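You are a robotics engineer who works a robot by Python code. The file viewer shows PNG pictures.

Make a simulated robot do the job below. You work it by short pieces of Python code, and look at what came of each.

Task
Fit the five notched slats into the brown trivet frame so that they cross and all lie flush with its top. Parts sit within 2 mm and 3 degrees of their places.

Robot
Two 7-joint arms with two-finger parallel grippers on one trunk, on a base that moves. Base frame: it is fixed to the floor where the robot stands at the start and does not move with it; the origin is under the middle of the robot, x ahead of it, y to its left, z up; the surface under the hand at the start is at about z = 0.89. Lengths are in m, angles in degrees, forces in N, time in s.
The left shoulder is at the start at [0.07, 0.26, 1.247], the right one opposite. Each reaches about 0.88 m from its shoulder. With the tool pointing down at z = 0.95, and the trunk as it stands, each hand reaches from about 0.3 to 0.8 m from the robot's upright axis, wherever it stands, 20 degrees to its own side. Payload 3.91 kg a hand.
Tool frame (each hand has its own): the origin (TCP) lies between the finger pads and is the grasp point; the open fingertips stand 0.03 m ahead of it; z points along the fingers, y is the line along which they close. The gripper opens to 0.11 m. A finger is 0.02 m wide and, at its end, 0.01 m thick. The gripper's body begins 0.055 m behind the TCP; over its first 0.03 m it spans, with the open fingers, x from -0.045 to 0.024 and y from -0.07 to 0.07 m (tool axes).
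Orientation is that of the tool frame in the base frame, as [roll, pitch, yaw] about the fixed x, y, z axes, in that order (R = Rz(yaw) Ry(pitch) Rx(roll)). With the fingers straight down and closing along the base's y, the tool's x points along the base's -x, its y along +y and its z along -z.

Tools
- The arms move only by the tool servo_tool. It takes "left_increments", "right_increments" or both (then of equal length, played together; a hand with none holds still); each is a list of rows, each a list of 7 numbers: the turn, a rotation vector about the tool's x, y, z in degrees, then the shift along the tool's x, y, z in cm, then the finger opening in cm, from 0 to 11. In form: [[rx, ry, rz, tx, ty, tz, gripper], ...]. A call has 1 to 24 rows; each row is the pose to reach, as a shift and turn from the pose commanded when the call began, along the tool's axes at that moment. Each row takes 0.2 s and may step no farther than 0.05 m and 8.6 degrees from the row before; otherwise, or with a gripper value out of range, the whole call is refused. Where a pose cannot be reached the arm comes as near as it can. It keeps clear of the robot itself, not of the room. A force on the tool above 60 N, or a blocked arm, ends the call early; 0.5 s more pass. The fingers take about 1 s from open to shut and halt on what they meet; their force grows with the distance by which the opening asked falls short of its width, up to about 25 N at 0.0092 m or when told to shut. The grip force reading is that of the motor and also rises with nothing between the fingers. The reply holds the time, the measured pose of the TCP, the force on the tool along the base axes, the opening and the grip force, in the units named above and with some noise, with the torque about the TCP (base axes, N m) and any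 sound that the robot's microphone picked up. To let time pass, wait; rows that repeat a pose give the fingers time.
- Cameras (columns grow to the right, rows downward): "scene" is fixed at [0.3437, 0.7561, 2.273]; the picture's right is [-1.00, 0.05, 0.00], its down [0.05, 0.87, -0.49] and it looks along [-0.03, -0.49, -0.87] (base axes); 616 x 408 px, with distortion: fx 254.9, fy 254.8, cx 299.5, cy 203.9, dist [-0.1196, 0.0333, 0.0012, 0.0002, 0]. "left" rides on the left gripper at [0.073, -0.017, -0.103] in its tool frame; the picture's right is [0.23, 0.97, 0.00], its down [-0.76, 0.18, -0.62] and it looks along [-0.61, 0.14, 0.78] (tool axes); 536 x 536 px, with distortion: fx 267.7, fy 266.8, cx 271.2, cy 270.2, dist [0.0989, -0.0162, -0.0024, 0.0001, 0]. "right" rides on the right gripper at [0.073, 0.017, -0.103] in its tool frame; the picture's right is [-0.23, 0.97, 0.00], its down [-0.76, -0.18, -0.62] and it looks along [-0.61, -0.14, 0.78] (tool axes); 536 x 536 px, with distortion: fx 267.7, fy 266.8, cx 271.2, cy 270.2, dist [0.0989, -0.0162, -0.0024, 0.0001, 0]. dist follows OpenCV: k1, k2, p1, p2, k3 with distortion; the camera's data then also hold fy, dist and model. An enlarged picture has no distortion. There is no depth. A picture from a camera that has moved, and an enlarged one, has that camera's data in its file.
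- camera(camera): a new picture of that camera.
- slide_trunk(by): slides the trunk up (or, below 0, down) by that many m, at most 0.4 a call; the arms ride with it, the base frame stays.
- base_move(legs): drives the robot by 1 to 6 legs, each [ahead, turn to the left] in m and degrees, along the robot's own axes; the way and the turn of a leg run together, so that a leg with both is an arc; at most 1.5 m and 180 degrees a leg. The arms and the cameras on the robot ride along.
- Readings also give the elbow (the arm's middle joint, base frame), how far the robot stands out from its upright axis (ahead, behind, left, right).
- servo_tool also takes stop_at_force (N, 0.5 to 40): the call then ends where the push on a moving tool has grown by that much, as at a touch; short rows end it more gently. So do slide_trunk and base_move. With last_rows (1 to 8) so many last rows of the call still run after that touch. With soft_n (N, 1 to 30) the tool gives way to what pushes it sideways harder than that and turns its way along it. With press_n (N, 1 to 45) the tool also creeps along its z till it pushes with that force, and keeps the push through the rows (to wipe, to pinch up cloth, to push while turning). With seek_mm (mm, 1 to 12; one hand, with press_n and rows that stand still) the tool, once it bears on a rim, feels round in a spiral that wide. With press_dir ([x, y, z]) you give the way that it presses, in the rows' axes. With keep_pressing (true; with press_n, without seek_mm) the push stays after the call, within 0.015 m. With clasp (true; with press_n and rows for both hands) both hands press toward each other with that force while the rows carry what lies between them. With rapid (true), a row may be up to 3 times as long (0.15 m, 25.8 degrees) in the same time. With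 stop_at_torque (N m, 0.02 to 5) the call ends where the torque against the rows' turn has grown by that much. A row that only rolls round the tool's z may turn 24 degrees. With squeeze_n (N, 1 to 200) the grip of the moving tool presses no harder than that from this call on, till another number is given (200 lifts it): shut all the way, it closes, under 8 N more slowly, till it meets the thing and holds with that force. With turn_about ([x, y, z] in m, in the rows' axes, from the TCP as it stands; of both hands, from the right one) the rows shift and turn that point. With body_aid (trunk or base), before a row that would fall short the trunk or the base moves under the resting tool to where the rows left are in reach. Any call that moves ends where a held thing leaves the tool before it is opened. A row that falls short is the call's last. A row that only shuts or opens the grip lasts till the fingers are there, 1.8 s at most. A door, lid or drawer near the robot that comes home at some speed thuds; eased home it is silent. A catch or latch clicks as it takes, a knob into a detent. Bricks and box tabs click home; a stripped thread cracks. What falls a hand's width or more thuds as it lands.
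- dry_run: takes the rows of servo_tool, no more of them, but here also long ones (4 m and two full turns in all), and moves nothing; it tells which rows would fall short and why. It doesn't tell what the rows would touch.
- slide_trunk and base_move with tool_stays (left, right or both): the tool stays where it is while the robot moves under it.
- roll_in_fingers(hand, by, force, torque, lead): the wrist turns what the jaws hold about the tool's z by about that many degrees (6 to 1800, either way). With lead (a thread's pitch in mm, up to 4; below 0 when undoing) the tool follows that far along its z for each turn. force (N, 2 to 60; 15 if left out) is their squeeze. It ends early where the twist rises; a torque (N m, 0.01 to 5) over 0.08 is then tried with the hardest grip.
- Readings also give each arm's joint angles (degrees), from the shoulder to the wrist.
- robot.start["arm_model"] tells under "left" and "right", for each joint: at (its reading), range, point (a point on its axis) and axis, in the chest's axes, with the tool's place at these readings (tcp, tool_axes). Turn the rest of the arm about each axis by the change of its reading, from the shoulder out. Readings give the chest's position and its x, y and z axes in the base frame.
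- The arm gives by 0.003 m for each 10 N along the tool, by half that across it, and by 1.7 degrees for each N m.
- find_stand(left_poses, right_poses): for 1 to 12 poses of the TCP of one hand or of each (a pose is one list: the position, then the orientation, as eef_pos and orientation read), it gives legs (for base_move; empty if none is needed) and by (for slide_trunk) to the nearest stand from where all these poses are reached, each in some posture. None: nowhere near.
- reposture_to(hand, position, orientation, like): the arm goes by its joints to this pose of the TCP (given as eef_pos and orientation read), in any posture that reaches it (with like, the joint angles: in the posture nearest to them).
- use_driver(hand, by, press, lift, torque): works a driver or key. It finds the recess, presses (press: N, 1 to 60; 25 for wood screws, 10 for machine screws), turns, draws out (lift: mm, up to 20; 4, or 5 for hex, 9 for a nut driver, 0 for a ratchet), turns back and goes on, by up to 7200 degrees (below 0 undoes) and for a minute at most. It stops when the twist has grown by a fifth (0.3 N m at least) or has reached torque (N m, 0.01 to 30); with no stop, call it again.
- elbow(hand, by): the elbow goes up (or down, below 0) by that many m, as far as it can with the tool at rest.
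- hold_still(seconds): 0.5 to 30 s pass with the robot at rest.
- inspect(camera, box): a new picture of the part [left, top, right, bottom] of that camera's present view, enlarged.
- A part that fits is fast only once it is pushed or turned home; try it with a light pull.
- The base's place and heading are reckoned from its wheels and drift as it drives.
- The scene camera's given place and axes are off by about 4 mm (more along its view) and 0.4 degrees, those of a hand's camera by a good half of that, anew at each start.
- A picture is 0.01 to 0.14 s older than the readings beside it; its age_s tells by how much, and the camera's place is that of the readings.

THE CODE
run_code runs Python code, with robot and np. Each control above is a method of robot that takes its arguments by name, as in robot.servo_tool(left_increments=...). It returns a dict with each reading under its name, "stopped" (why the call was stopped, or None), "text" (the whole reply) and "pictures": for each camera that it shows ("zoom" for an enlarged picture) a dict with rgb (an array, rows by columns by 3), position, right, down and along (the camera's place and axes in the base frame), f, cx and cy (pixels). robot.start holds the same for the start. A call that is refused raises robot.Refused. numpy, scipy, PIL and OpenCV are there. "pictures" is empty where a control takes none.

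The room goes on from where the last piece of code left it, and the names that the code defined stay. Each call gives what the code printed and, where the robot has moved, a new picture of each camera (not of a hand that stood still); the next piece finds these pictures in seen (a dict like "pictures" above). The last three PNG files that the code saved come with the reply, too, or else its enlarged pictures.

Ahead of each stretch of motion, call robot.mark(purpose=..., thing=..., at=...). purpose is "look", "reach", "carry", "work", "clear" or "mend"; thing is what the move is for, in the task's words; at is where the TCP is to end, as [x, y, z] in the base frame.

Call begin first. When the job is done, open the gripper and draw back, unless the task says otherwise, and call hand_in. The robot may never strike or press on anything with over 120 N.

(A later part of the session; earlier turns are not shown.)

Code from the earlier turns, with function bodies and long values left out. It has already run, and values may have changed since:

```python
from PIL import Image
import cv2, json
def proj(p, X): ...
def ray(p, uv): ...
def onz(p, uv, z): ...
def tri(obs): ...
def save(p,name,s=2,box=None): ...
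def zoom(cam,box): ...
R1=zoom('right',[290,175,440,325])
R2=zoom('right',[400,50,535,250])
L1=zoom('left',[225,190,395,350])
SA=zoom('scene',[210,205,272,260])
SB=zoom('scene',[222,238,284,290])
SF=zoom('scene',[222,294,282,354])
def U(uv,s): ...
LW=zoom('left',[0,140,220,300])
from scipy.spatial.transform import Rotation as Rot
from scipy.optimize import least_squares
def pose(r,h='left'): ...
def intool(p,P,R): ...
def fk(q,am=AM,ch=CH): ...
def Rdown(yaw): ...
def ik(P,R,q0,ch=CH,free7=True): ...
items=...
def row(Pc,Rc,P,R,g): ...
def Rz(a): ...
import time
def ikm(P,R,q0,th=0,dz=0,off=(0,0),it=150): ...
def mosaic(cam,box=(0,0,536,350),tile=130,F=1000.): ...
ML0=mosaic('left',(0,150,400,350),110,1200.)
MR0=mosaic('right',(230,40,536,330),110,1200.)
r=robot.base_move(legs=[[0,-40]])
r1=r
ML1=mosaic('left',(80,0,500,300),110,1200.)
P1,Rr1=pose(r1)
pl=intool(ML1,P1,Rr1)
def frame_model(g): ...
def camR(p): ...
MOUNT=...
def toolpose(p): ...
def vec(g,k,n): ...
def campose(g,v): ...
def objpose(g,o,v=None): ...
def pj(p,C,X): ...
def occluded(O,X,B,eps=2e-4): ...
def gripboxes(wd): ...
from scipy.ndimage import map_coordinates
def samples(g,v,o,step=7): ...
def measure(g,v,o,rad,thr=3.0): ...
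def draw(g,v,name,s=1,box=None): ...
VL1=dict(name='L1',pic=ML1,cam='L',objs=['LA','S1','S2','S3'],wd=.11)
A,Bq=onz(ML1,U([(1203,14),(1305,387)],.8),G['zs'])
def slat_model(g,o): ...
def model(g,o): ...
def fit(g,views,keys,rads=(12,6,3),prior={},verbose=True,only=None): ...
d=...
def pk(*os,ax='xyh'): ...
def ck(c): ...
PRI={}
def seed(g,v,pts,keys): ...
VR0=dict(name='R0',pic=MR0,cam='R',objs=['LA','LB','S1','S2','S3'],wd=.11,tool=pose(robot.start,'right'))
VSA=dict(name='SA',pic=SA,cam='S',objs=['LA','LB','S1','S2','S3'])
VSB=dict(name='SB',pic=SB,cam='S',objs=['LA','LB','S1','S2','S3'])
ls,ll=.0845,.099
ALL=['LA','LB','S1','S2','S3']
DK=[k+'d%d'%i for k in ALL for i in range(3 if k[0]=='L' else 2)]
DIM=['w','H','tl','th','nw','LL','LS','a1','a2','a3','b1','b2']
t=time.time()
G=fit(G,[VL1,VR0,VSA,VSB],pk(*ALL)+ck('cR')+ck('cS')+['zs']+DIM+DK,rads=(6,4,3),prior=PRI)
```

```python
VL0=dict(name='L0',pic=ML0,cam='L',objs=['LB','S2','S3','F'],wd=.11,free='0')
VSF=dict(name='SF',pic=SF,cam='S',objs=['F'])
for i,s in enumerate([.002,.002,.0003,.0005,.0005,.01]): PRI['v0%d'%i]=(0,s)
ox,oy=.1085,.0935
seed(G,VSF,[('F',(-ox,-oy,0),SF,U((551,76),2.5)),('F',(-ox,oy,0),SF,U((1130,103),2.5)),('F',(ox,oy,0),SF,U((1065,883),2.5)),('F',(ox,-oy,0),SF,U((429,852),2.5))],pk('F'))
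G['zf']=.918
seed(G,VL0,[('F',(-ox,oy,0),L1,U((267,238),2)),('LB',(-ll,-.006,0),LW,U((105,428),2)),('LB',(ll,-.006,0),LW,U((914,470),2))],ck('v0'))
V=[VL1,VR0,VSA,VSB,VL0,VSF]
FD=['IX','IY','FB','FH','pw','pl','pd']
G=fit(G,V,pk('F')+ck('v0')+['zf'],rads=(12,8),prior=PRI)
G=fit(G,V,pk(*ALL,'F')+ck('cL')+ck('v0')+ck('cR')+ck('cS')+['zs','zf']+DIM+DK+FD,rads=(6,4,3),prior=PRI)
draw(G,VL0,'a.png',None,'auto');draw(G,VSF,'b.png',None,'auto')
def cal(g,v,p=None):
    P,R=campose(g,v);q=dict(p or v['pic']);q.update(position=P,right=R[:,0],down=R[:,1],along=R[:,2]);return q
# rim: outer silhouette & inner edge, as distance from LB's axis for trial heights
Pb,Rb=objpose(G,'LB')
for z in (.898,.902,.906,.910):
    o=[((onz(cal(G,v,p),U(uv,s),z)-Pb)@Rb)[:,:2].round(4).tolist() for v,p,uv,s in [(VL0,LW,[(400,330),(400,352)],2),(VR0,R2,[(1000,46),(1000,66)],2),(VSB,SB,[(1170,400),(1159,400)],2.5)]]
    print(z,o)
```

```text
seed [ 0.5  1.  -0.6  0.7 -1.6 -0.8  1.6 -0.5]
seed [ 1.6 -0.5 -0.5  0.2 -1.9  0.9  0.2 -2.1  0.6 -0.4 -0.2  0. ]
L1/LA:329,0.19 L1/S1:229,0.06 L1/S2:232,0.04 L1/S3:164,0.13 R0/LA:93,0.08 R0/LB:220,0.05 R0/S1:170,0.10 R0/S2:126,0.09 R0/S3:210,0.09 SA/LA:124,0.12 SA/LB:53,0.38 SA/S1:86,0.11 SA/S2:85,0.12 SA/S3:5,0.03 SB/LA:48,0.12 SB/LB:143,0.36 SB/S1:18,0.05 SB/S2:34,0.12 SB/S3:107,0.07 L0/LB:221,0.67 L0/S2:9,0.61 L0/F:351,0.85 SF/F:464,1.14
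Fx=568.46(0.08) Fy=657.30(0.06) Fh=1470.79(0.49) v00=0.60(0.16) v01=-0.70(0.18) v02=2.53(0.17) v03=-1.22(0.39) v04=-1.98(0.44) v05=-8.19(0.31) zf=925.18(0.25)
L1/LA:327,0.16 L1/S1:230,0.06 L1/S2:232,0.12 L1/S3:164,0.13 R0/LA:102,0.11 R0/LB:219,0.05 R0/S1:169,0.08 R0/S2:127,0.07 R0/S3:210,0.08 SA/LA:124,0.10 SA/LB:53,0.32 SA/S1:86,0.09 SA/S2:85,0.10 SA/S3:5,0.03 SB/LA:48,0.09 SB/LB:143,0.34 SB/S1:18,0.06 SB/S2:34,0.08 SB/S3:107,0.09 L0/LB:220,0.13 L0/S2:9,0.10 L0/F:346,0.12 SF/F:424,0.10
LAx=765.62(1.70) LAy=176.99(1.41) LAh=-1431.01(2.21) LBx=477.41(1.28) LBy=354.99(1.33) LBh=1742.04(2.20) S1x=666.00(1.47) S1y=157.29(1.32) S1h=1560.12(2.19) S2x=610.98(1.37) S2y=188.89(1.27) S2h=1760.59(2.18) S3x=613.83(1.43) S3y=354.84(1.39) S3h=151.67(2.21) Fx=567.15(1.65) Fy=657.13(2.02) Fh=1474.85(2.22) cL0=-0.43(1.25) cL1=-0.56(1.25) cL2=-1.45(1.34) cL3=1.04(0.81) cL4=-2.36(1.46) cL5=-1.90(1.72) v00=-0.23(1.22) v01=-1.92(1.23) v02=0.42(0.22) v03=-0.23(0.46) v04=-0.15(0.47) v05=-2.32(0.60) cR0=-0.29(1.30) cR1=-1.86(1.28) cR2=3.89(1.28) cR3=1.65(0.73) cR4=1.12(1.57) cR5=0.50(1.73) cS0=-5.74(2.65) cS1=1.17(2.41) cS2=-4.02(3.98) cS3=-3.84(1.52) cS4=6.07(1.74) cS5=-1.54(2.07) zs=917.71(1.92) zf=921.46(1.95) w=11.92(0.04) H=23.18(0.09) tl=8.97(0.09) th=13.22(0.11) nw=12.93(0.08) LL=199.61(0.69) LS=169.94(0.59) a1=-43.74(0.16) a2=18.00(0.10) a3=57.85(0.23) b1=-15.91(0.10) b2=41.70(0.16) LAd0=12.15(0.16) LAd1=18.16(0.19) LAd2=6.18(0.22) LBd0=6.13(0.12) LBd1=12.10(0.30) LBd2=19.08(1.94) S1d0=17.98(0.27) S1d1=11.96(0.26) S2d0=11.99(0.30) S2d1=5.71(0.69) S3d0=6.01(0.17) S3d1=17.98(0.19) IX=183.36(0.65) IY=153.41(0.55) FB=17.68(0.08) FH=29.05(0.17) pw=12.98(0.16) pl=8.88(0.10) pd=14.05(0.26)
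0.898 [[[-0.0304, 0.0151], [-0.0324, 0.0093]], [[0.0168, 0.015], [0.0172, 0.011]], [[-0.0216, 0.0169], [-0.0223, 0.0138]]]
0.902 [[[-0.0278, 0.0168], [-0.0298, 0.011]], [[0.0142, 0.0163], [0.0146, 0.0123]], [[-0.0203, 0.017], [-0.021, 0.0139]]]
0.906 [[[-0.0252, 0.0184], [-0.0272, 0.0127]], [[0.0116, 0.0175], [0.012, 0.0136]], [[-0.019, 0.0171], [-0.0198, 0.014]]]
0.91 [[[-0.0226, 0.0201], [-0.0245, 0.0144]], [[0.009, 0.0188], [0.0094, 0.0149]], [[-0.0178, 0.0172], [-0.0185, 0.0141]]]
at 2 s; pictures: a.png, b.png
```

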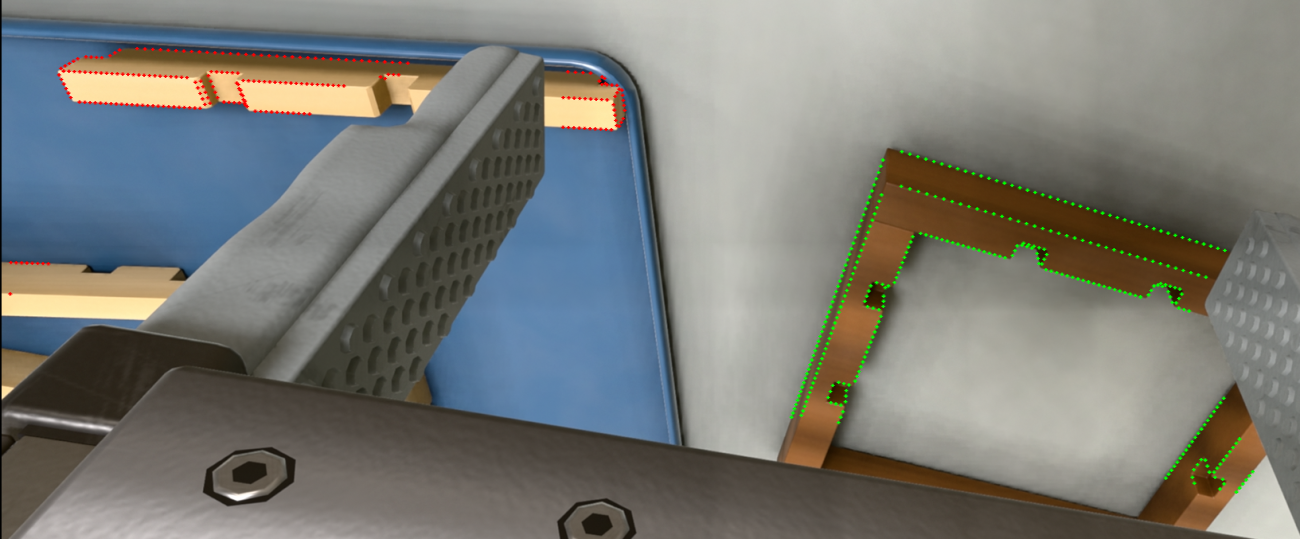

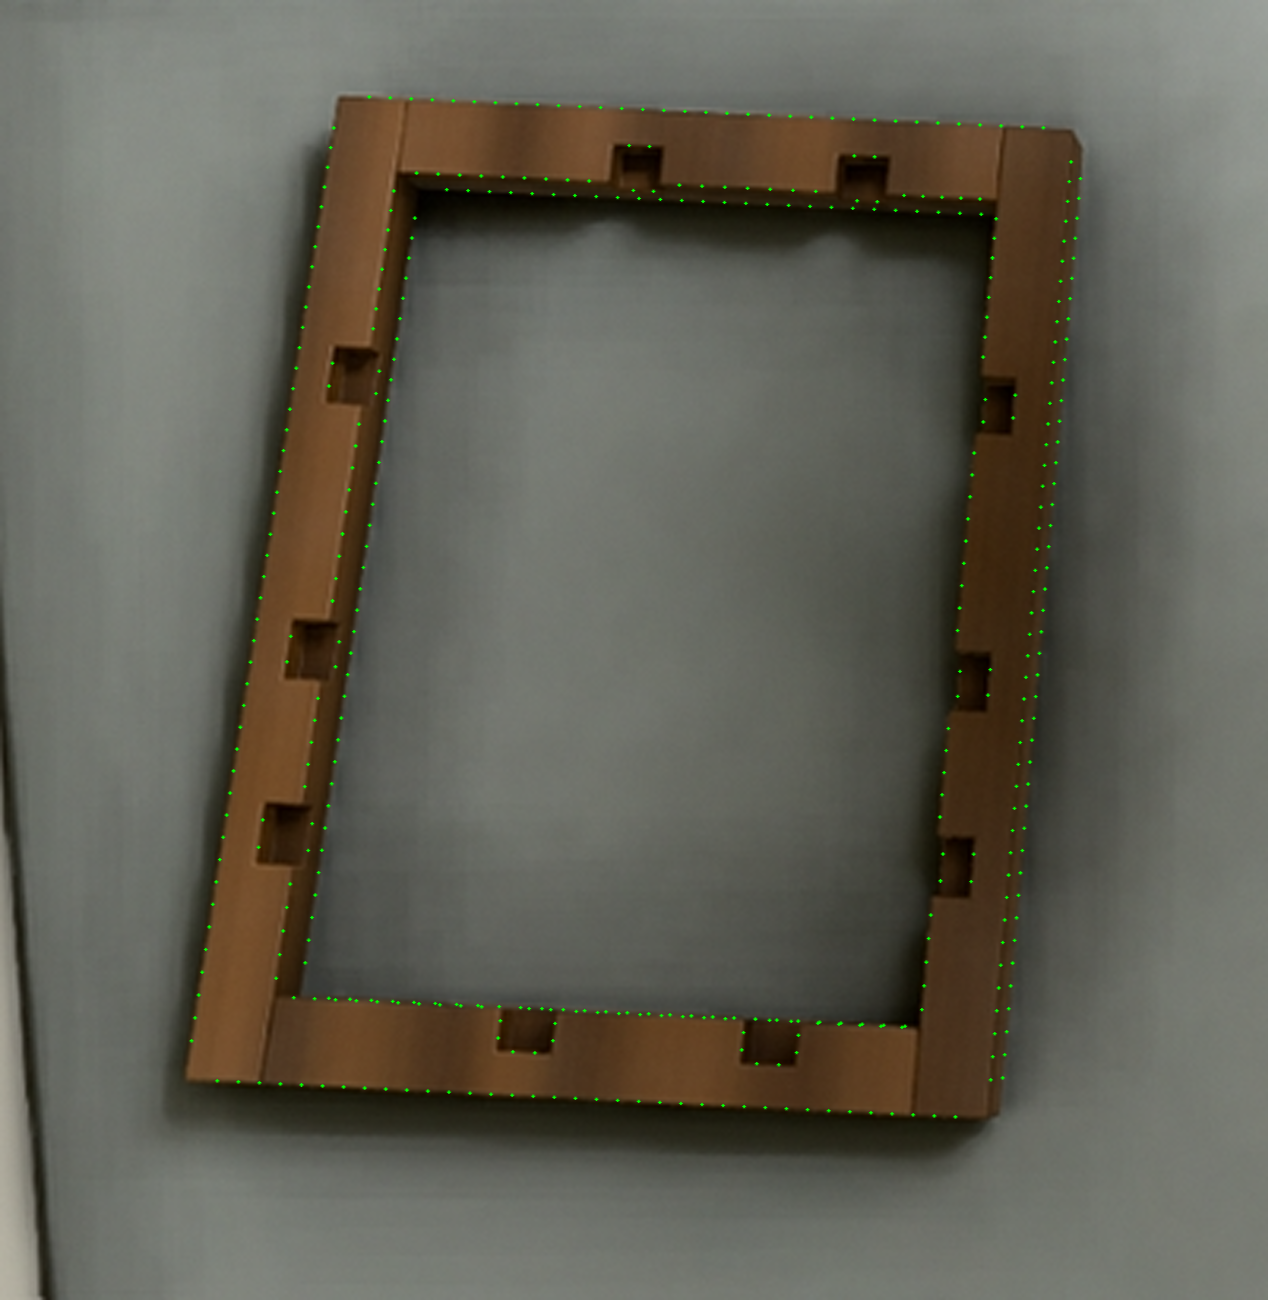

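```python
def here():
    p=robot.camera(camera='left')['pictures']['left'];return toolpose(p)
def head(R): return np.degrees(np.arctan2(R[1,0],R[0,0]))
def bez(pts,t):
    pts=[np.array(p,float) for p in pts]
    while len(pts)>1: pts=[a*(1-t)+b*t for a,b in zip(pts[:-1],pts[1:])]
    return pts[0]
def ease(t,a=0.3):
    t=np.clip(t,0,1);v=1/(1-a)
    return np.where(t<a,v*t*t/(2*a),np.where(t>1-a,1-v*(1-t)**2/(2*a),v*(t-a/2)))
def plan(P0,R0,ctrl,R1,g0,g1,dyaw=None,step=0.04,turn=7.5,a=0.3,win=(0,1),nmin=3):
    if dyaw is None: dyaw=(head(R1)-head(R0)+180)%360-180
    rv=Rot.from_matrix((Rz(dyaw)@R0).T@R1).as_rotvec()
    for n in range(nmin,80):
        t=np.arange(n+1)/n;s=ease(t,a);u=ease((t-win[0])/(win[1]-win[0]),a)
        Ps=np.array([bez([P0]+list(ctrl),x) for x in s])
        if np.linalg.norm(np.diff(Ps,axis=0),axis=1).max()<=step and np.diff(u).max()*np.hypot(dyaw,np.degrees(np.linalg.norm(rv)))<=turn: break
    return [(Ps[i],Rz(dyaw*u[i])@R0@Rot.from_rotvec(rv*u[i]).as_matrix(),g0+(g1-g0)*min(1,t[i]*1.6)) for i in range(1,n+1)]
def rows(P0,R0,pl): return [row(P0,R0,*x) for x in pl]
LOG=[]
def brief(r):
    P,R=here();LOG.append((r,P,R))
    print('t',r['time'],'stopped',r['stopped'],'| pos',r['left_eef_pos'],r['left_orientation'],'cam-based',P,Rot.from_matrix(R).as_euler('xyz',degrees=True).round(2),'\n F',r['left_force'],'T',r['left_ft_torque'],'w',r['left_width'],r['left_grasp_force'],'q',r['left_joint angles'],'chest z',r['chest position'][2])
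    for l in r['text'].split('\n'):
        if not l.startswith(('time','left_e','left_o','left_force:','left_ft','left_w','left_g','left_j','right_','trunk','robot x','stands','chest')): print('  >>',l)
def target(g,o,s,dz,y=0):
    P,R=objpose(g,o);return P+R@np.array([s,y,dz]),R@np.diag([1,-1,-1.])
Pc,Rc=here()
Pt,Rt=target(G,'LB',0,0.03+0.035)
pl=plan(Pc,Rc,[Pt+[0,0,0.09],Pt],Rt,11,3.0)
rw=rows(Pc,Rc,pl);print(len(rw))
d=robot.dry_run(left_increments=rw)['text'];print(d)
if d.startswith('every'):
    robot.mark(purpose='reach',thing='first long notched slat',at=Pt.tolist())
    r=robot.servo_tool(left_increments=rw);brief(r)
    ML2=mosaic('left',(140,0,460,320),110,1200.);save(ML2,'a.png',.8)
```

```text
13
every row is in reach
t 5.6 stopped None | pos [0.4775, 0.3535, 0.9822] [-179.8, 0.0, 99.8] cam-based [0.4763 0.3532 0.9829] [-179.89    0.02   99.86] 
 F [-0.1, -1.0, 0.2] T [0.01, -0.02, 0.0] w 0.031 0.0 q [43.2, 123.6, -76.5, 133.9, -53.9, -0.4, 63.2] chest z 1.2484
  >> left joints allow a turn about the tool's z of: [230.0, -100.0]
at 6 s; pictures: scene, left, a.png
```

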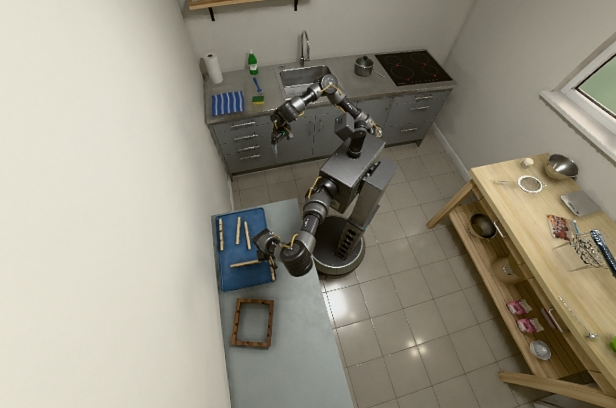

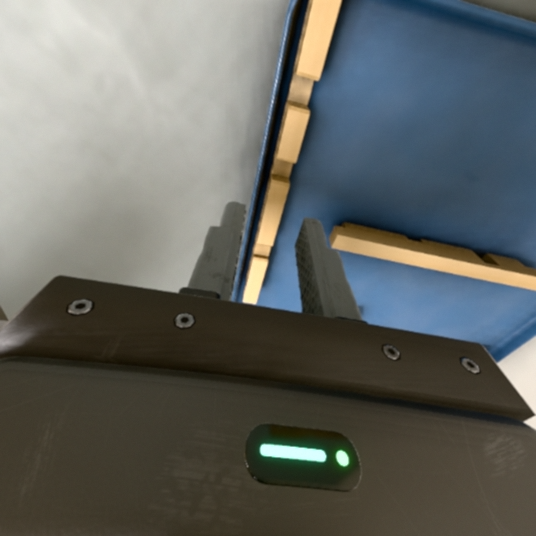

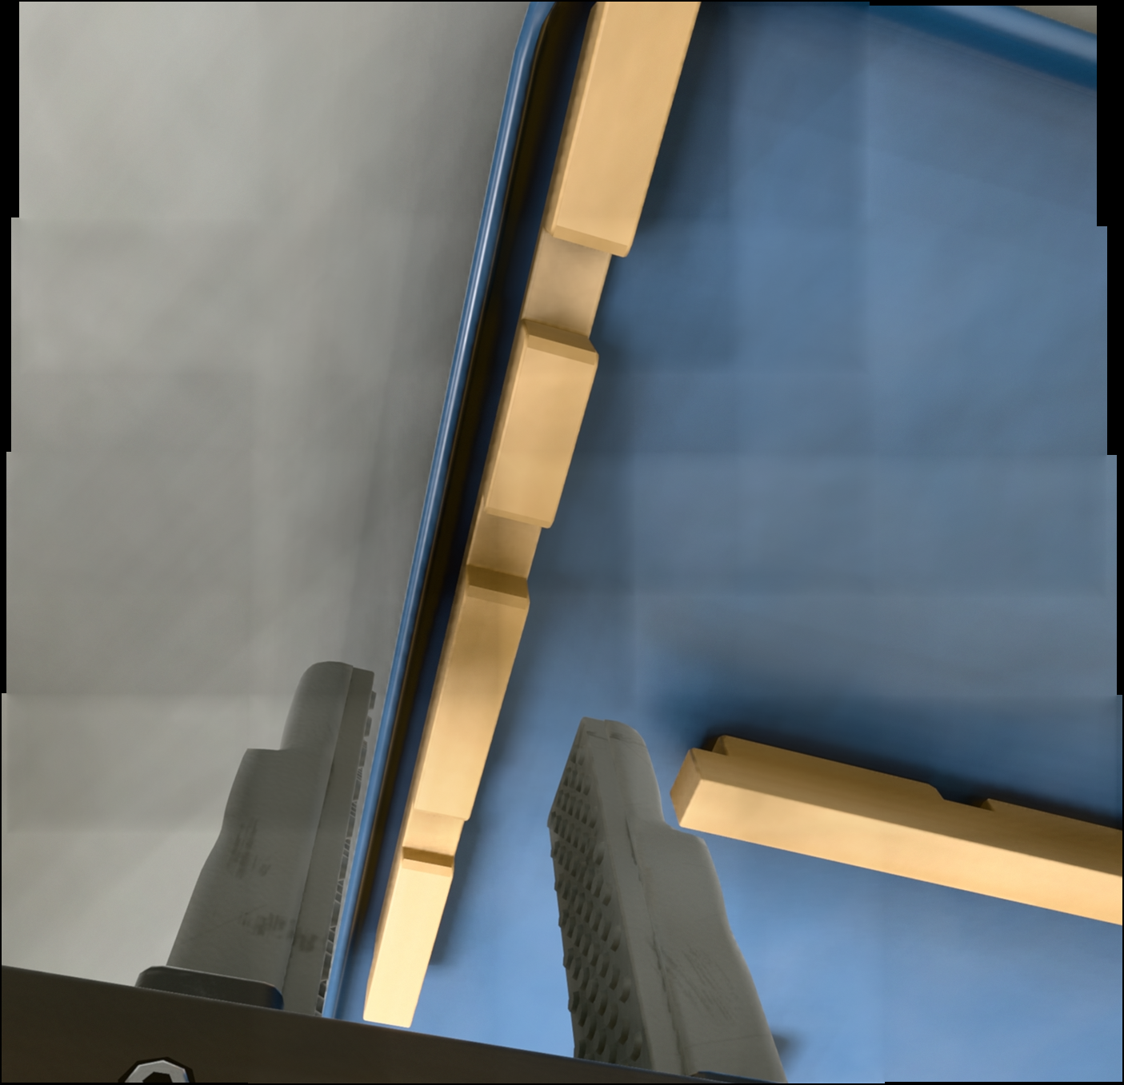

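```python
VL2=dict(name='L2',pic=ML2,cam='L',objs=['LB','S3'],wd=.031,free='2')
def freeprior(n,s=(.0003,.0003,.0003,.0007,.0007,.0007)):
    for i,x in enumerate(s): PRI['v%s%d'%(n,i)]=(0,x)
freeprior('2',(.003,)*3+(.005,)*3)
G['ch']=.0015
G=fit(G,[VL2],ck('v2'),rads=(20,10,5),prior=PRI)
freeprior('2')
V=[VL1,VR0,VSA,VSB,VL0,VSF,VL2]
KEYS=pk(*ALL,'F')+ck('cL')+ck('v0')+ck('cR')+ck('cS')+['zs','zf','ch']+DIM+DK+FD+ck('v2')
G=fit(G,V,KEYS,rads=(4,4,3),prior=PRI)
draw(G,VL2,'a.png',None,'auto')
Pc,Rc=here()
q=intool(cal(G,VL2),Pc,Rc);print('tips',onz(q,U([(375,672),(583,717),(548,823)],.8),0.03))
Pb,Rb=objpose(G,'LB')
print('LB in tool',Rc.T@(Pb-Pc),head(Rb)-head(Rc))
for z in (.902,.904,.906,.908):
    o=[((onz(cal(G,v,p),U(uv,s),z)-Pb)@Rb)[:,:2].round(4).tolist() for v,p,uv,s in [(VL0,LW,[(400,330)],2),(VR0,R2,[(1000,46)],2),(VSB,SB,[(1170,400)],2.5),(VL2,ML2,[(441,400),(459,400)],.8)]]
    print(z,o)
```

```text
L2/LB:603,0.22 L2/S3:170,0.14
v20=-0.31(0.07) v21=-0.86(0.15) v22=-0.03(0.11) v23=-2.56(0.87) v24=-2.22(0.42) v25=-0.22(0.14)
L1/LA:322,0.15 L1/S1:230,0.06 L1/S2:232,0.10 L1/S3:163,0.12 R0/LA:97,0.10 R0/LB:219,0.08 R0/S1:168,0.08 R0/S2:128,0.06 R0/S3:212,0.09 SA/LA:122,0.11 SA/LB:53,0.33 SA/S1:86,0.10 SA/S2:85,0.11 SA/S3:5,0.04 SB/LA:47,0.09 SB/LB:138,0.36 SB/S1:18,0.06 SB/S2:34,0.07 SB/S3:107,0.08 L0/LB:219,0.15 L0/S2:9,0.09 L0/F:346,0.13 SF/F:425,0.11 L2/LB:603,0.10 L2/S3:170,0.14
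LAx=767.14(0.69) LAy=177.30(0.61) LAh=-1431.81(1.80) LBx=478.65(0.62) LBy=355.66(0.64) LBh=1741.11(1.74) S1x=667.33(0.69) S1y=157.69(0.64) S1h=1559.29(1.77) S2x=612.26(0.67) S2y=189.37(0.63) S2h=1759.88(1.76) S3x=615.26(0.53) S3y=355.59(0.52) S3h=151.30(1.76) Fx=568.65(0.69) Fy=658.25(0.65) Fh=1474.23(1.80) cL0=0.45(0.63) cL1=-0.00(0.97) cL2=-0.93(1.10) cL3=0.84(0.71) cL4=-2.33(1.20) cL5=-1.06(1.36) v00=0.22(0.98) v01=-2.01(1.01) v02=0.55(0.21) v03=-0.40(0.44) v04=-0.20(0.46) v05=-2.27(0.52) cR0=-0.36(0.94) cR1=-1.26(1.13) cR2=4.73(1.18) cR3=1.76(0.69) cR4=2.28(1.27) cR5=1.43(1.38) cS0=-6.51(2.33) cS1=0.79(2.30) cS2=-5.57(2.11) cS3=-4.58(1.50) cS4=6.06(1.66) cS5=-0.95(1.68) zs=917.23(1.44) zf=921.13(1.49) ch=1.50(0.02) w=11.94(0.02) H=23.24(0.06) tl=9.04(0.07) th=13.28(0.09) nw=12.72(0.04) LL=199.93(0.33) LS=170.19(0.27) a1=-43.81(0.09) a2=18.01(0.07) a3=57.94(0.12) b1=-15.97(0.08) b2=41.76(0.10) LAd0=12.20(0.17) LAd1=18.19(0.18) LAd2=6.19(0.22) LBd0=6.06(0.08) LBd1=12.10(0.14) LBd2=18.01(0.24) S1d0=18.03(0.26) S1d1=12.01(0.26) S2d0=12.03(0.30) S2d1=5.73(0.69) S3d0=6.08(0.11) S3d1=18.01(0.18) IX=183.65(0.33) IY=153.61(0.28) FB=17.71(0.06) FH=29.08(0.14) pw=13.00(0.15) pl=8.89(0.10) pd=14.05(0.25) v20=0.00(0.29) v21=-0.09(0.29) v22=-0.13(0.24) v23=-0.28(0.62) v24=-0.63(0.56) v25=-0.21(0.40)
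tips [[ 0.011  -0.0162  0.03  ]
 [ 0.011   0.0161  0.03  ]
 [-0.0089  0.0163  0.03  ]]
LB in tool [0.0021 0.0028 0.0657] -0.10644425765164556
0.902 [[[-0.0275, 0.017]], [[0.014, 0.0165]], [[-0.0201, 0.017]], [[0.037, 0.0163], [0.0377, 0.0133]]]
0.904 [[[-0.0261, 0.0178]], [[0.0127, 0.0171]], [[-0.0194, 0.0171]], [[0.0374, 0.0164], [0.0381, 0.0134]]]
0.906 [[[-0.0248, 0.0186]], [[0.0113, 0.0177]], [[-0.0188, 0.0171]], [[0.0378, 0.0164], [0.0385, 0.0134]]]
0.908 [[[-0.0235, 0.0195]], [[0.01, 0.0184]], [[-0.0181, 0.0172]], [[0.0381, 0.0164], [0.0388, 0.0135]]]
at 6 s; pictures: a.png
```

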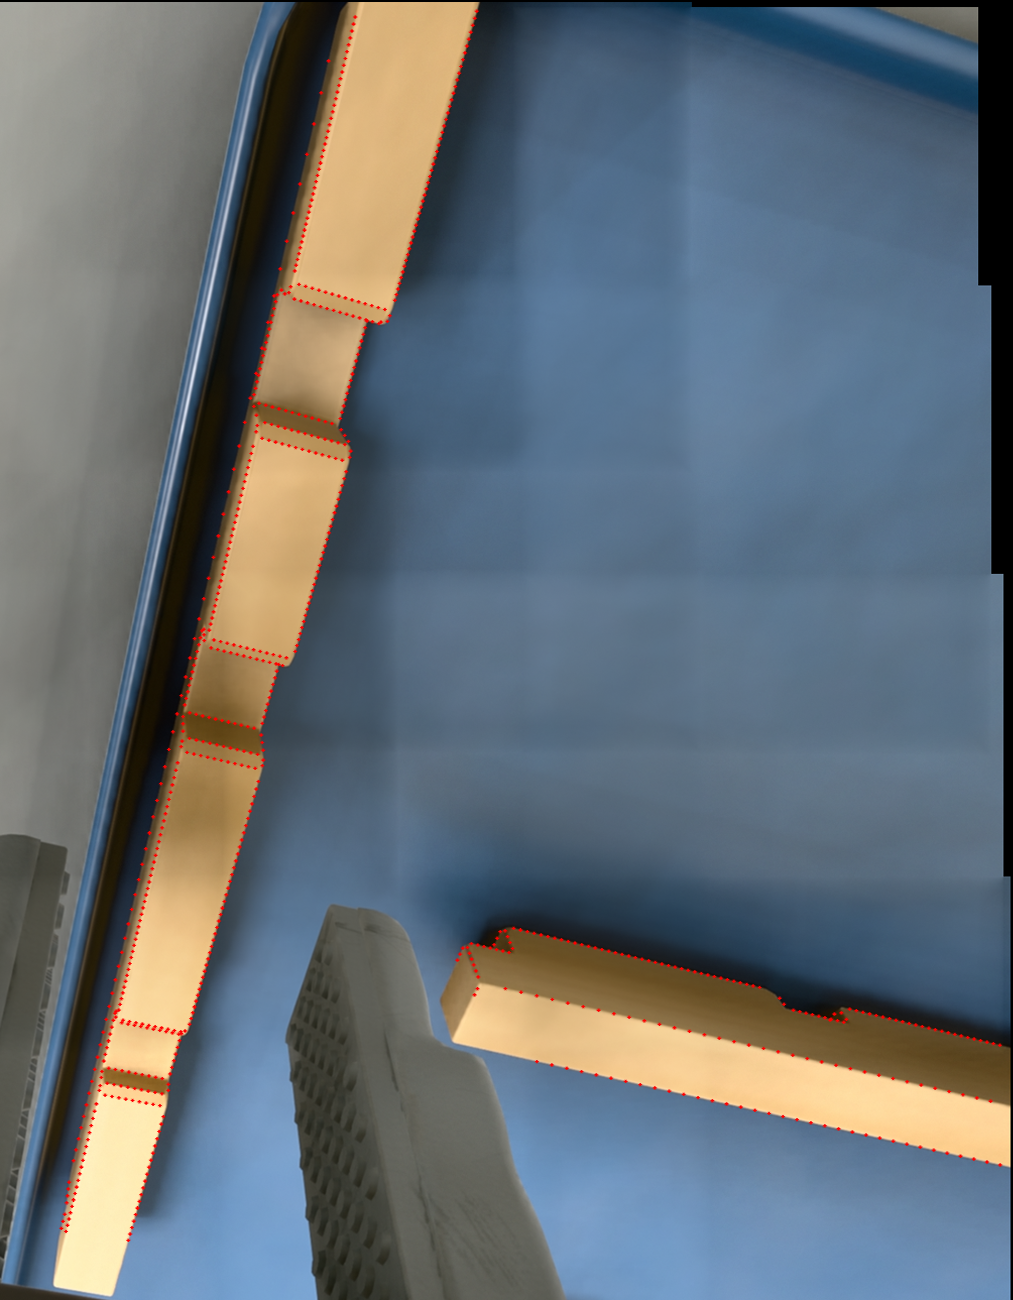

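```python
Pt,Rt=target(G,'LB',0,0.03-0.011)
pl=plan(Pc,Rc,[Pt+[0,0,0.02],Pt],Rt,3.0,3.0,step=0.016)
robot.mark(purpose='reach',thing='first long notched slat',at=Pt.tolist())
r=robot.servo_tool(left_increments=rows(Pc,Rc,pl));brief(r)
Pc,Rc=here();e=Rc.T@(Pt-Pc);print('err',e)
if abs(e[1])<0.0012 and np.linalg.norm(r['left_force'])<3:
    r=robot.servo_tool(left_increments=[[0,0,0,0,0,0,0]]);brief(r)
ML3=mosaic('left',(200,0,400,320),110,1200.);save(ML3,'a.png',.8)
```

```text
t 7.0 stopped None | pos [0.4776, 0.3575, 0.9359] [-179.8, 0.0, 99.8] cam-based [0.4793 0.3559 0.9358] [-179.81    0.01   99.93] 
 F [0.5, -0.2, 0.6] T [-0.02, 0.01, -0.01] w 0.031 0.0 q [43.8, 118.4, -85.2, 130.4, -48.5, -6.3, 60.5] chest z 1.2484
  >> left joints allow a turn about the tool's z of: [230.0, -110.0]
err [-0.0001 -0.0006 -0.0005]
t 8.2 stopped None | pos [0.4797, 0.3571, 0.9379] [-179.8, 0.0, 99.8] cam-based [0.4794 0.3568 0.9369] [-179.94   -0.08   99.83] 
 F [0.2, -0.2, -0.5] T [0.03, 0.01, 0.0] w 0.0113 25.1 q [43.8, 118.5, -85.0, 130.3, -48.6, -6.1, 60.5] chest z 1.2484
  >> left_mean force: [0.0, 0.0, 0.11]
  >> left joints allow a turn about the tool's z of: [230.0, -110.0]
at 8 s; pictures: scene, left, a.png
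```

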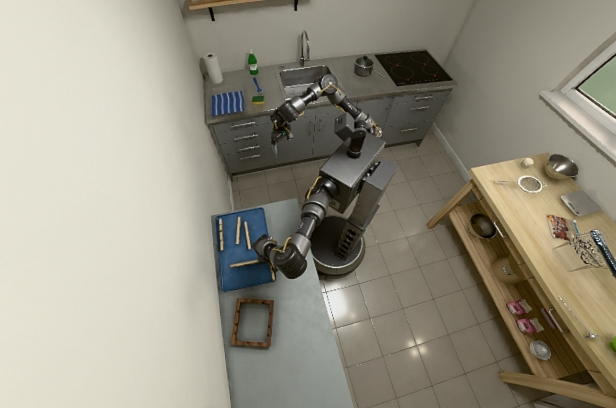

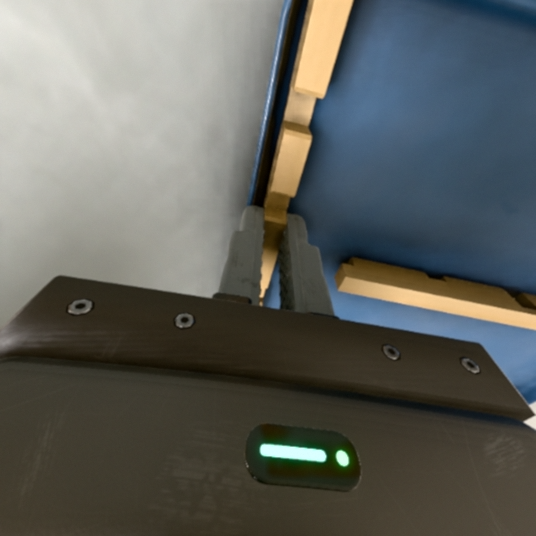

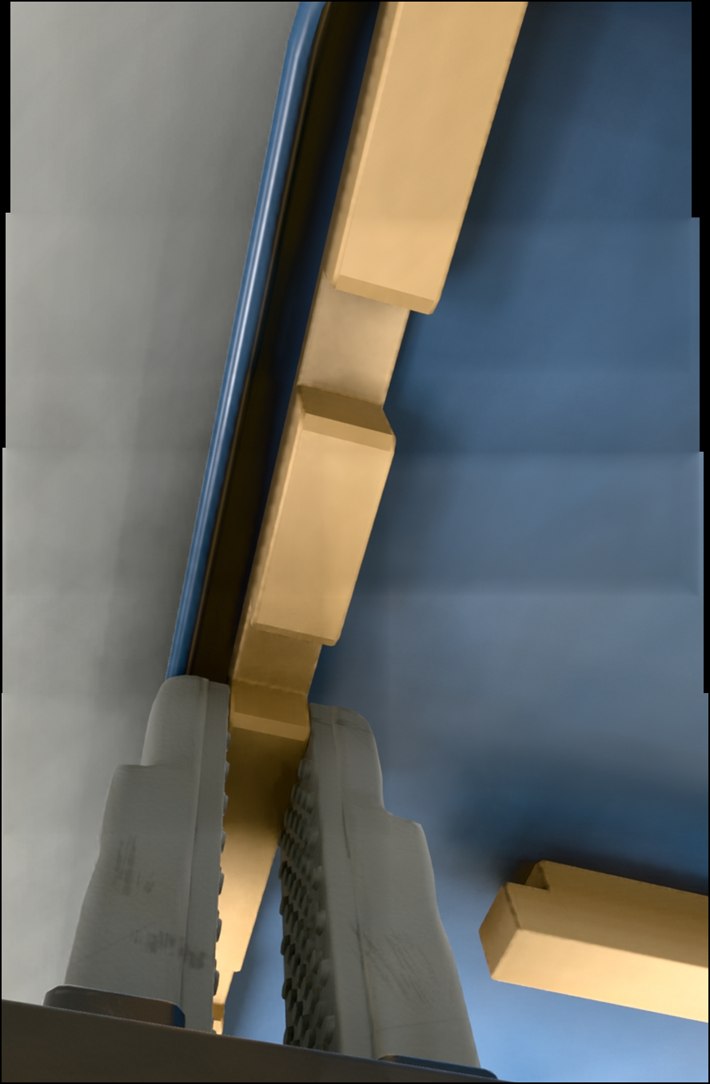

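```python
def inhand(o,s=0,z=-.019):
    G.update({o+'_tx':-s,o+'_ty':0.,o+'_tz':z,o+'_th':0.,o+'_tp':0.,o+'_tr':0.});PRI[o+'_tr']=(0,.005)
inhand('LB')
VL3=dict(name='L3',pic=ML3,cam='L',objs=['LB_t','S3'],wd=.012)
G=fit(G,[VL3],pk('LB_t',ax='xyzrph'),rads=(14,7,4),prior=PRI,only=['LB_t'])
print(G['S3x'],G['S3y'],G['S3h']);g2=fit(G,[VL3],pk('S3'),rads=(14,7,4),prior=PRI,only=['S3'])
FLIP=np.diag([1,-1,-1.])
def slot(g,o,F='F'):
    P,R=objpose(g,F)
    if o[0]=='L': return P+R@[0,g[{'LB':'b1','LA':'b2'}[o]],0],R
    return P+R@[g['a'+o[1]],0,0],R@Rz(90)
def toolfor(g,o,up,F='F'):
    Ps,Rs=slot(g,o,F);k=o+'_t'
    Ph=np.array([g[k+a] for a in 'xyz']);Rh=Rot.from_euler('xyz',[g[k+a] for a in 'rph']).as_matrix()
    Rt=Rs@Rh.T;return Ps+[0,0,up]-Rt@Ph,Rt@FLIP
Pc,Rc=here()
Pt,Rt=toolfor(G,'LB',0.024+0.008)
pl=plan(Pc,Rc,[Pc+[0,0,0.10],Pt+[0,0,0.06],Pt],Rt,0,0,step=0.04,win=(0.15,0.9))
rw=rows(Pc,Rc,pl);print(len(rw),Pt);print(np.array([x[0] for x in pl]))
d=robot.dry_run(left_increments=rw)['text'];print(d)
if d.startswith('every'):
    robot.mark(purpose='carry',thing='first long notched slat',at=Pt.tolist())
    r=robot.servo_tool(left_increments=rw);brief(r)
    ML4=mosaic('left',(0,0,536,340),110,1200.);save(ML4,'a.png',.6)
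```

```text
L3/LB_t:427,0.15
LB_tx=-0.51(0.01) LB_ty=0.11(0.02) LB_tz=-20.33(0.06) LB_tr=-1.77(0.78) LB_tp=1.46(1.66) LB_th=3.72(0.34)
0.6152640097860388 0.3555908065598871 0.15129973936148383
L3/S3:101,0.16
S3x=615.55(0.04) S3y=356.59(0.11) S3h=149.09(1.69)
18 [0.5847 0.6572 0.9735]
[[0.4794 0.3569 0.9391]
 [0.4797 0.3576 0.9454]
 [0.4807 0.3606 0.9554]
 [0.4834 0.3683 0.9679]
 [0.4888 0.3835 0.9818]
 [0.4973 0.4078 0.995 ]
 [0.5078 0.4379 1.005 ]
 [0.5196 0.4715 1.0117]
 [0.5321 0.507  1.0152]
 [0.5445 0.5425 1.0157]
 [0.5563 0.5761 1.0133]
 [0.5668 0.6062 1.0081]
 [0.5754 0.6305 1.0005]
 [0.5807 0.6457 0.9922]
 [0.5834 0.6534 0.9846]
 [0.5845 0.6564 0.9786]
 [0.5847 0.6571 0.9748]
 [0.5847 0.6572 0.9735]]
every row is in reach
t 9.8 stopped stopped in row 6 (left hand): the held thing left the tool; the commanded pose is now the measured one | pos [0.4921, 0.3981, 0.9898] [-179.9, 0.1, 97.9] cam-based [0.4924 0.3971 0.9906] [-179.91    0.11   97.79] 
 F [-0.5, -0.3, -0.1] T [-0.01, 0.02, -0.02] w 0.0001 19.8 q [42.9, 126.7, -79.3, 125.8, -51.5, 5.3, 51.5] chest z 1.2484
  >> left joints allow a turn about the tool's z of: [220.0, -120.0]
  >> stopped in row 6 (left hand): the held thing left the tool; the commanded pose is now the measured one
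at 10 s; pictures: scene, left, a.png
```

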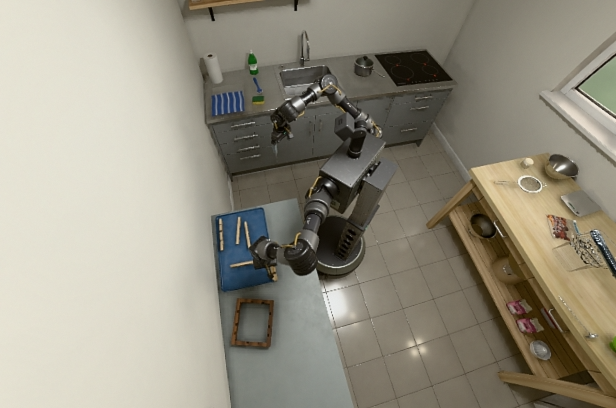

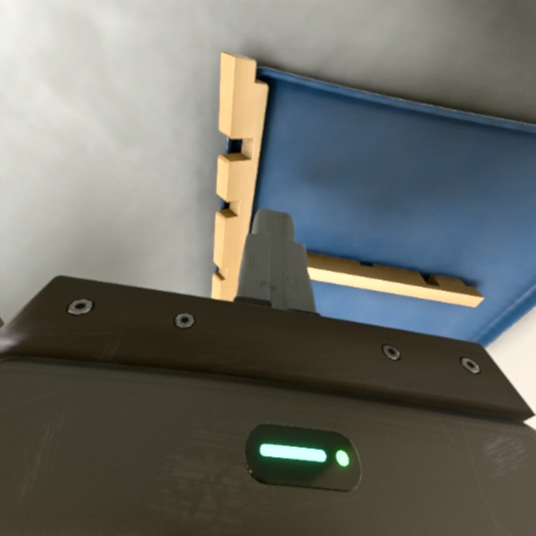

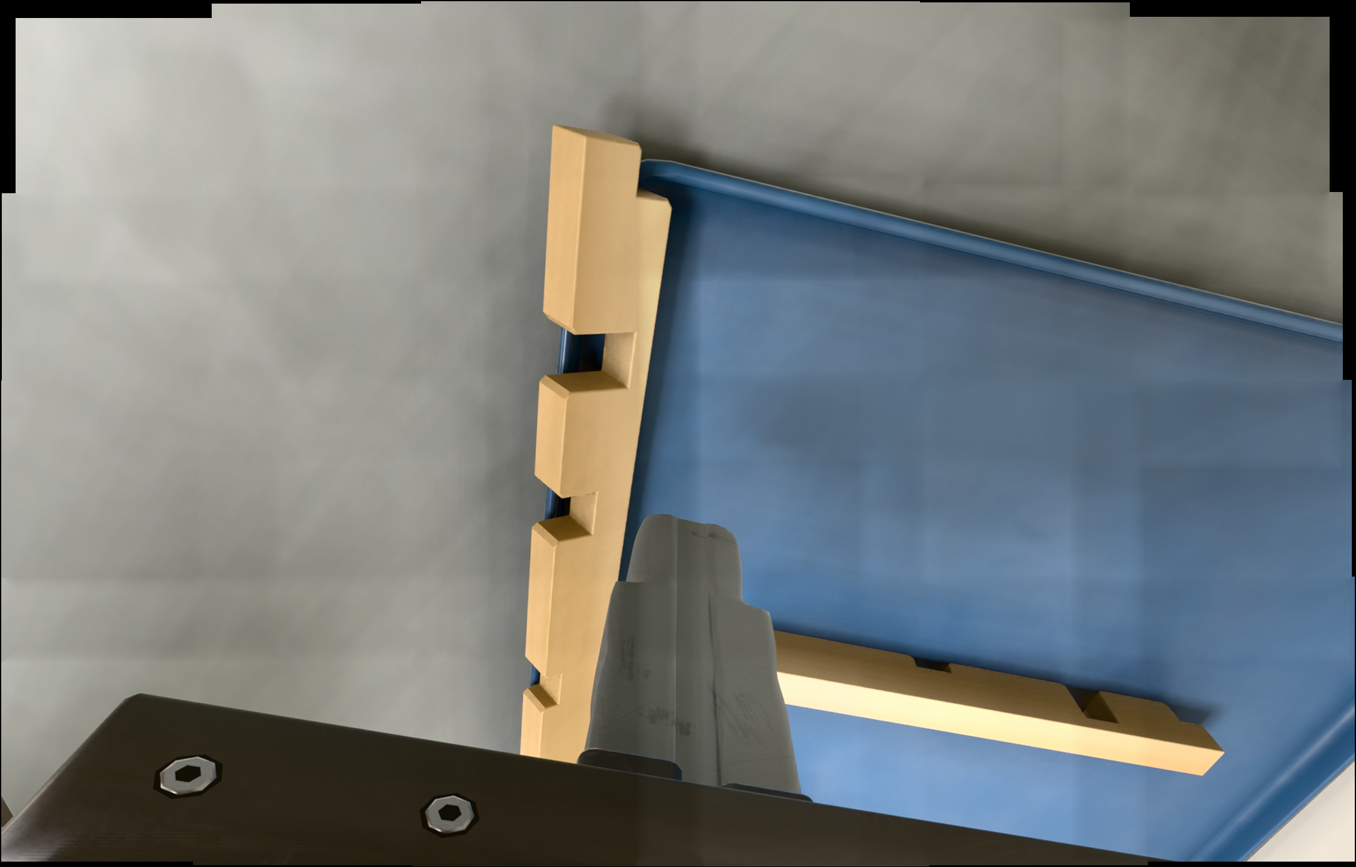

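```python
print(r['text'])
VL4=dict(name='L4',pic=ML4,cam='L',objs=['LB2','S3'],wd=.001)
G.update(LB2x=G['LBx']-.01,LB2y=G['LBy'],LB2z=.915,LB2h=G['LBh'],LB2r=-.7,LB2p=0.)
pts=[((.1,.006,0),(553,124)),((.1,-.006,0),(584,140)),((.1,-.006,-.0135),(641,148)),((.066,-.006,0),(574,326)),((.05,-.006,0),(567,398)),((.05,.006,0),(539,382)),((.01,-.006,0),(556,545)),((.01,.006,0),(532,527)),((-.052,-.006,0),(545,708)),((.0515,-.006,-.018),(627,388))]
seed(G,VL4,[('LB2',a,ML4,U(b,.6)) for a,b in pts],pk('LB2',ax='xyzrph'))
G=fit(G,[VL4],pk('LB2',ax='xyzrph'),rads=(8,4,3),only=['LB2'])
g2=fit(G,[VL4],pk('S3'),rads=(14,7,4),prior=PRI,only=['S3'])
draw(G,VL4,'a.png',None,'auto')
SB2=zoom('scene',[222,238,284,290]);save(SB2,'b.png',2.5)
Pb,Rb=objpose(G,'LB');P2,R2b=objpose(G,'LB2')
print(np.degrees([G['LB2r'],G['LB2p'],G['LB2h']]))
for s in(-.09,0,.09): print(s,((np.array([[s,.006,0],[s,-.006,0],[s,-.006,-.024],[s,.006,-.024]])@R2b.T+P2-Pb)@Rb*1000).round(1).tolist())
```

```text
time: 9.8
left_eef_pos: [0.4921, 0.3981, 0.9898]
left_orientation: [-179.9, 0.1, 97.9]
left_force: [-0.5, -0.3, -0.1]
left_ft_torque: [-0.01, 0.02, -0.02]
left_width: 0.0001
left_grasp_force: 19.8
left_joint angles: [42.9, 126.7, -79.3, 125.8, -51.5, 5.3, 51.5]
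left_elbow: [0.3277, 0.486, 1.3995]
right_eef_pos: [0.3887, -0.2392, 1.2091]
right_orientation: [180.0, 0.0, 140.0]
right_force: [-0.5, 0.2, -0.7]
right_ft_torque: [-0.01, 0.0, -0.03]
right_width: 0.1098
right_grasp_force: 0.1
right_joint angles: [133.9, -10.2, -107.5, 85.1, -67.2, 45.1, -172.2]
right_elbow: [0.1551, -0.3456, 1.4955]
left joints allow a turn about the tool's z of: [220.0, -120.0]
trunk travel left (down, up): [-0.758, 0.182]
robot x, y, heading: [0.0003, -0.0023, -40.0]
stands out: [0.499, 0.284, 0.679, 0.326]
chest position: [0.0005, 0.0012, 1.2484]
chest axes: [[0.7659, -0.643, 0.0002], [0.643, 0.7659, -0.0004], [0.0001, 0.0004, 1.0]]
stopped in row 6 (left hand): the held thing left the tool; the commanded pose is now the measured one
seed [-2.4  4.5  3.1 -1.3  0.2 -2.5 -3.2  2.7 -0.3  2.4  0.8 -2.9  0.2  1.3  1.  -3.8 -1.4  2.1  1.9 -2.9]
L4/LB2:519,0.31
LB2x=465.07(0.02) LB2y=359.00(0.02) LB2z=916.43(0.06) LB2r=-865.88(1.56) LB2p=-34.56(1.07) LB2h=1758.03(0.27)
L4/S3:243,0.10
S3x=615.71(0.06) S3y=355.72(0.02) S3h=149.78(0.41)
[-49.611   -1.9804 100.7277]
-0.09 [[-84.3, 15.2, -8.5], [-84.4, 7.4, 0.7], [-83.6, -10.9, -14.9], [-83.4, -3.1, -24.0]]
0 [[5.7, 16.7, -5.4], [5.5, 8.9, 3.8], [6.3, -9.3, -11.8], [6.5, -1.6, -20.9]]
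0.09 [[95.6, 18.2, -2.3], [95.4, 10.4, 6.9], [96.3, -7.8, -8.7], [96.5, -0.0, -17.8]]
at 10 s; pictures: a.png, b.png
```

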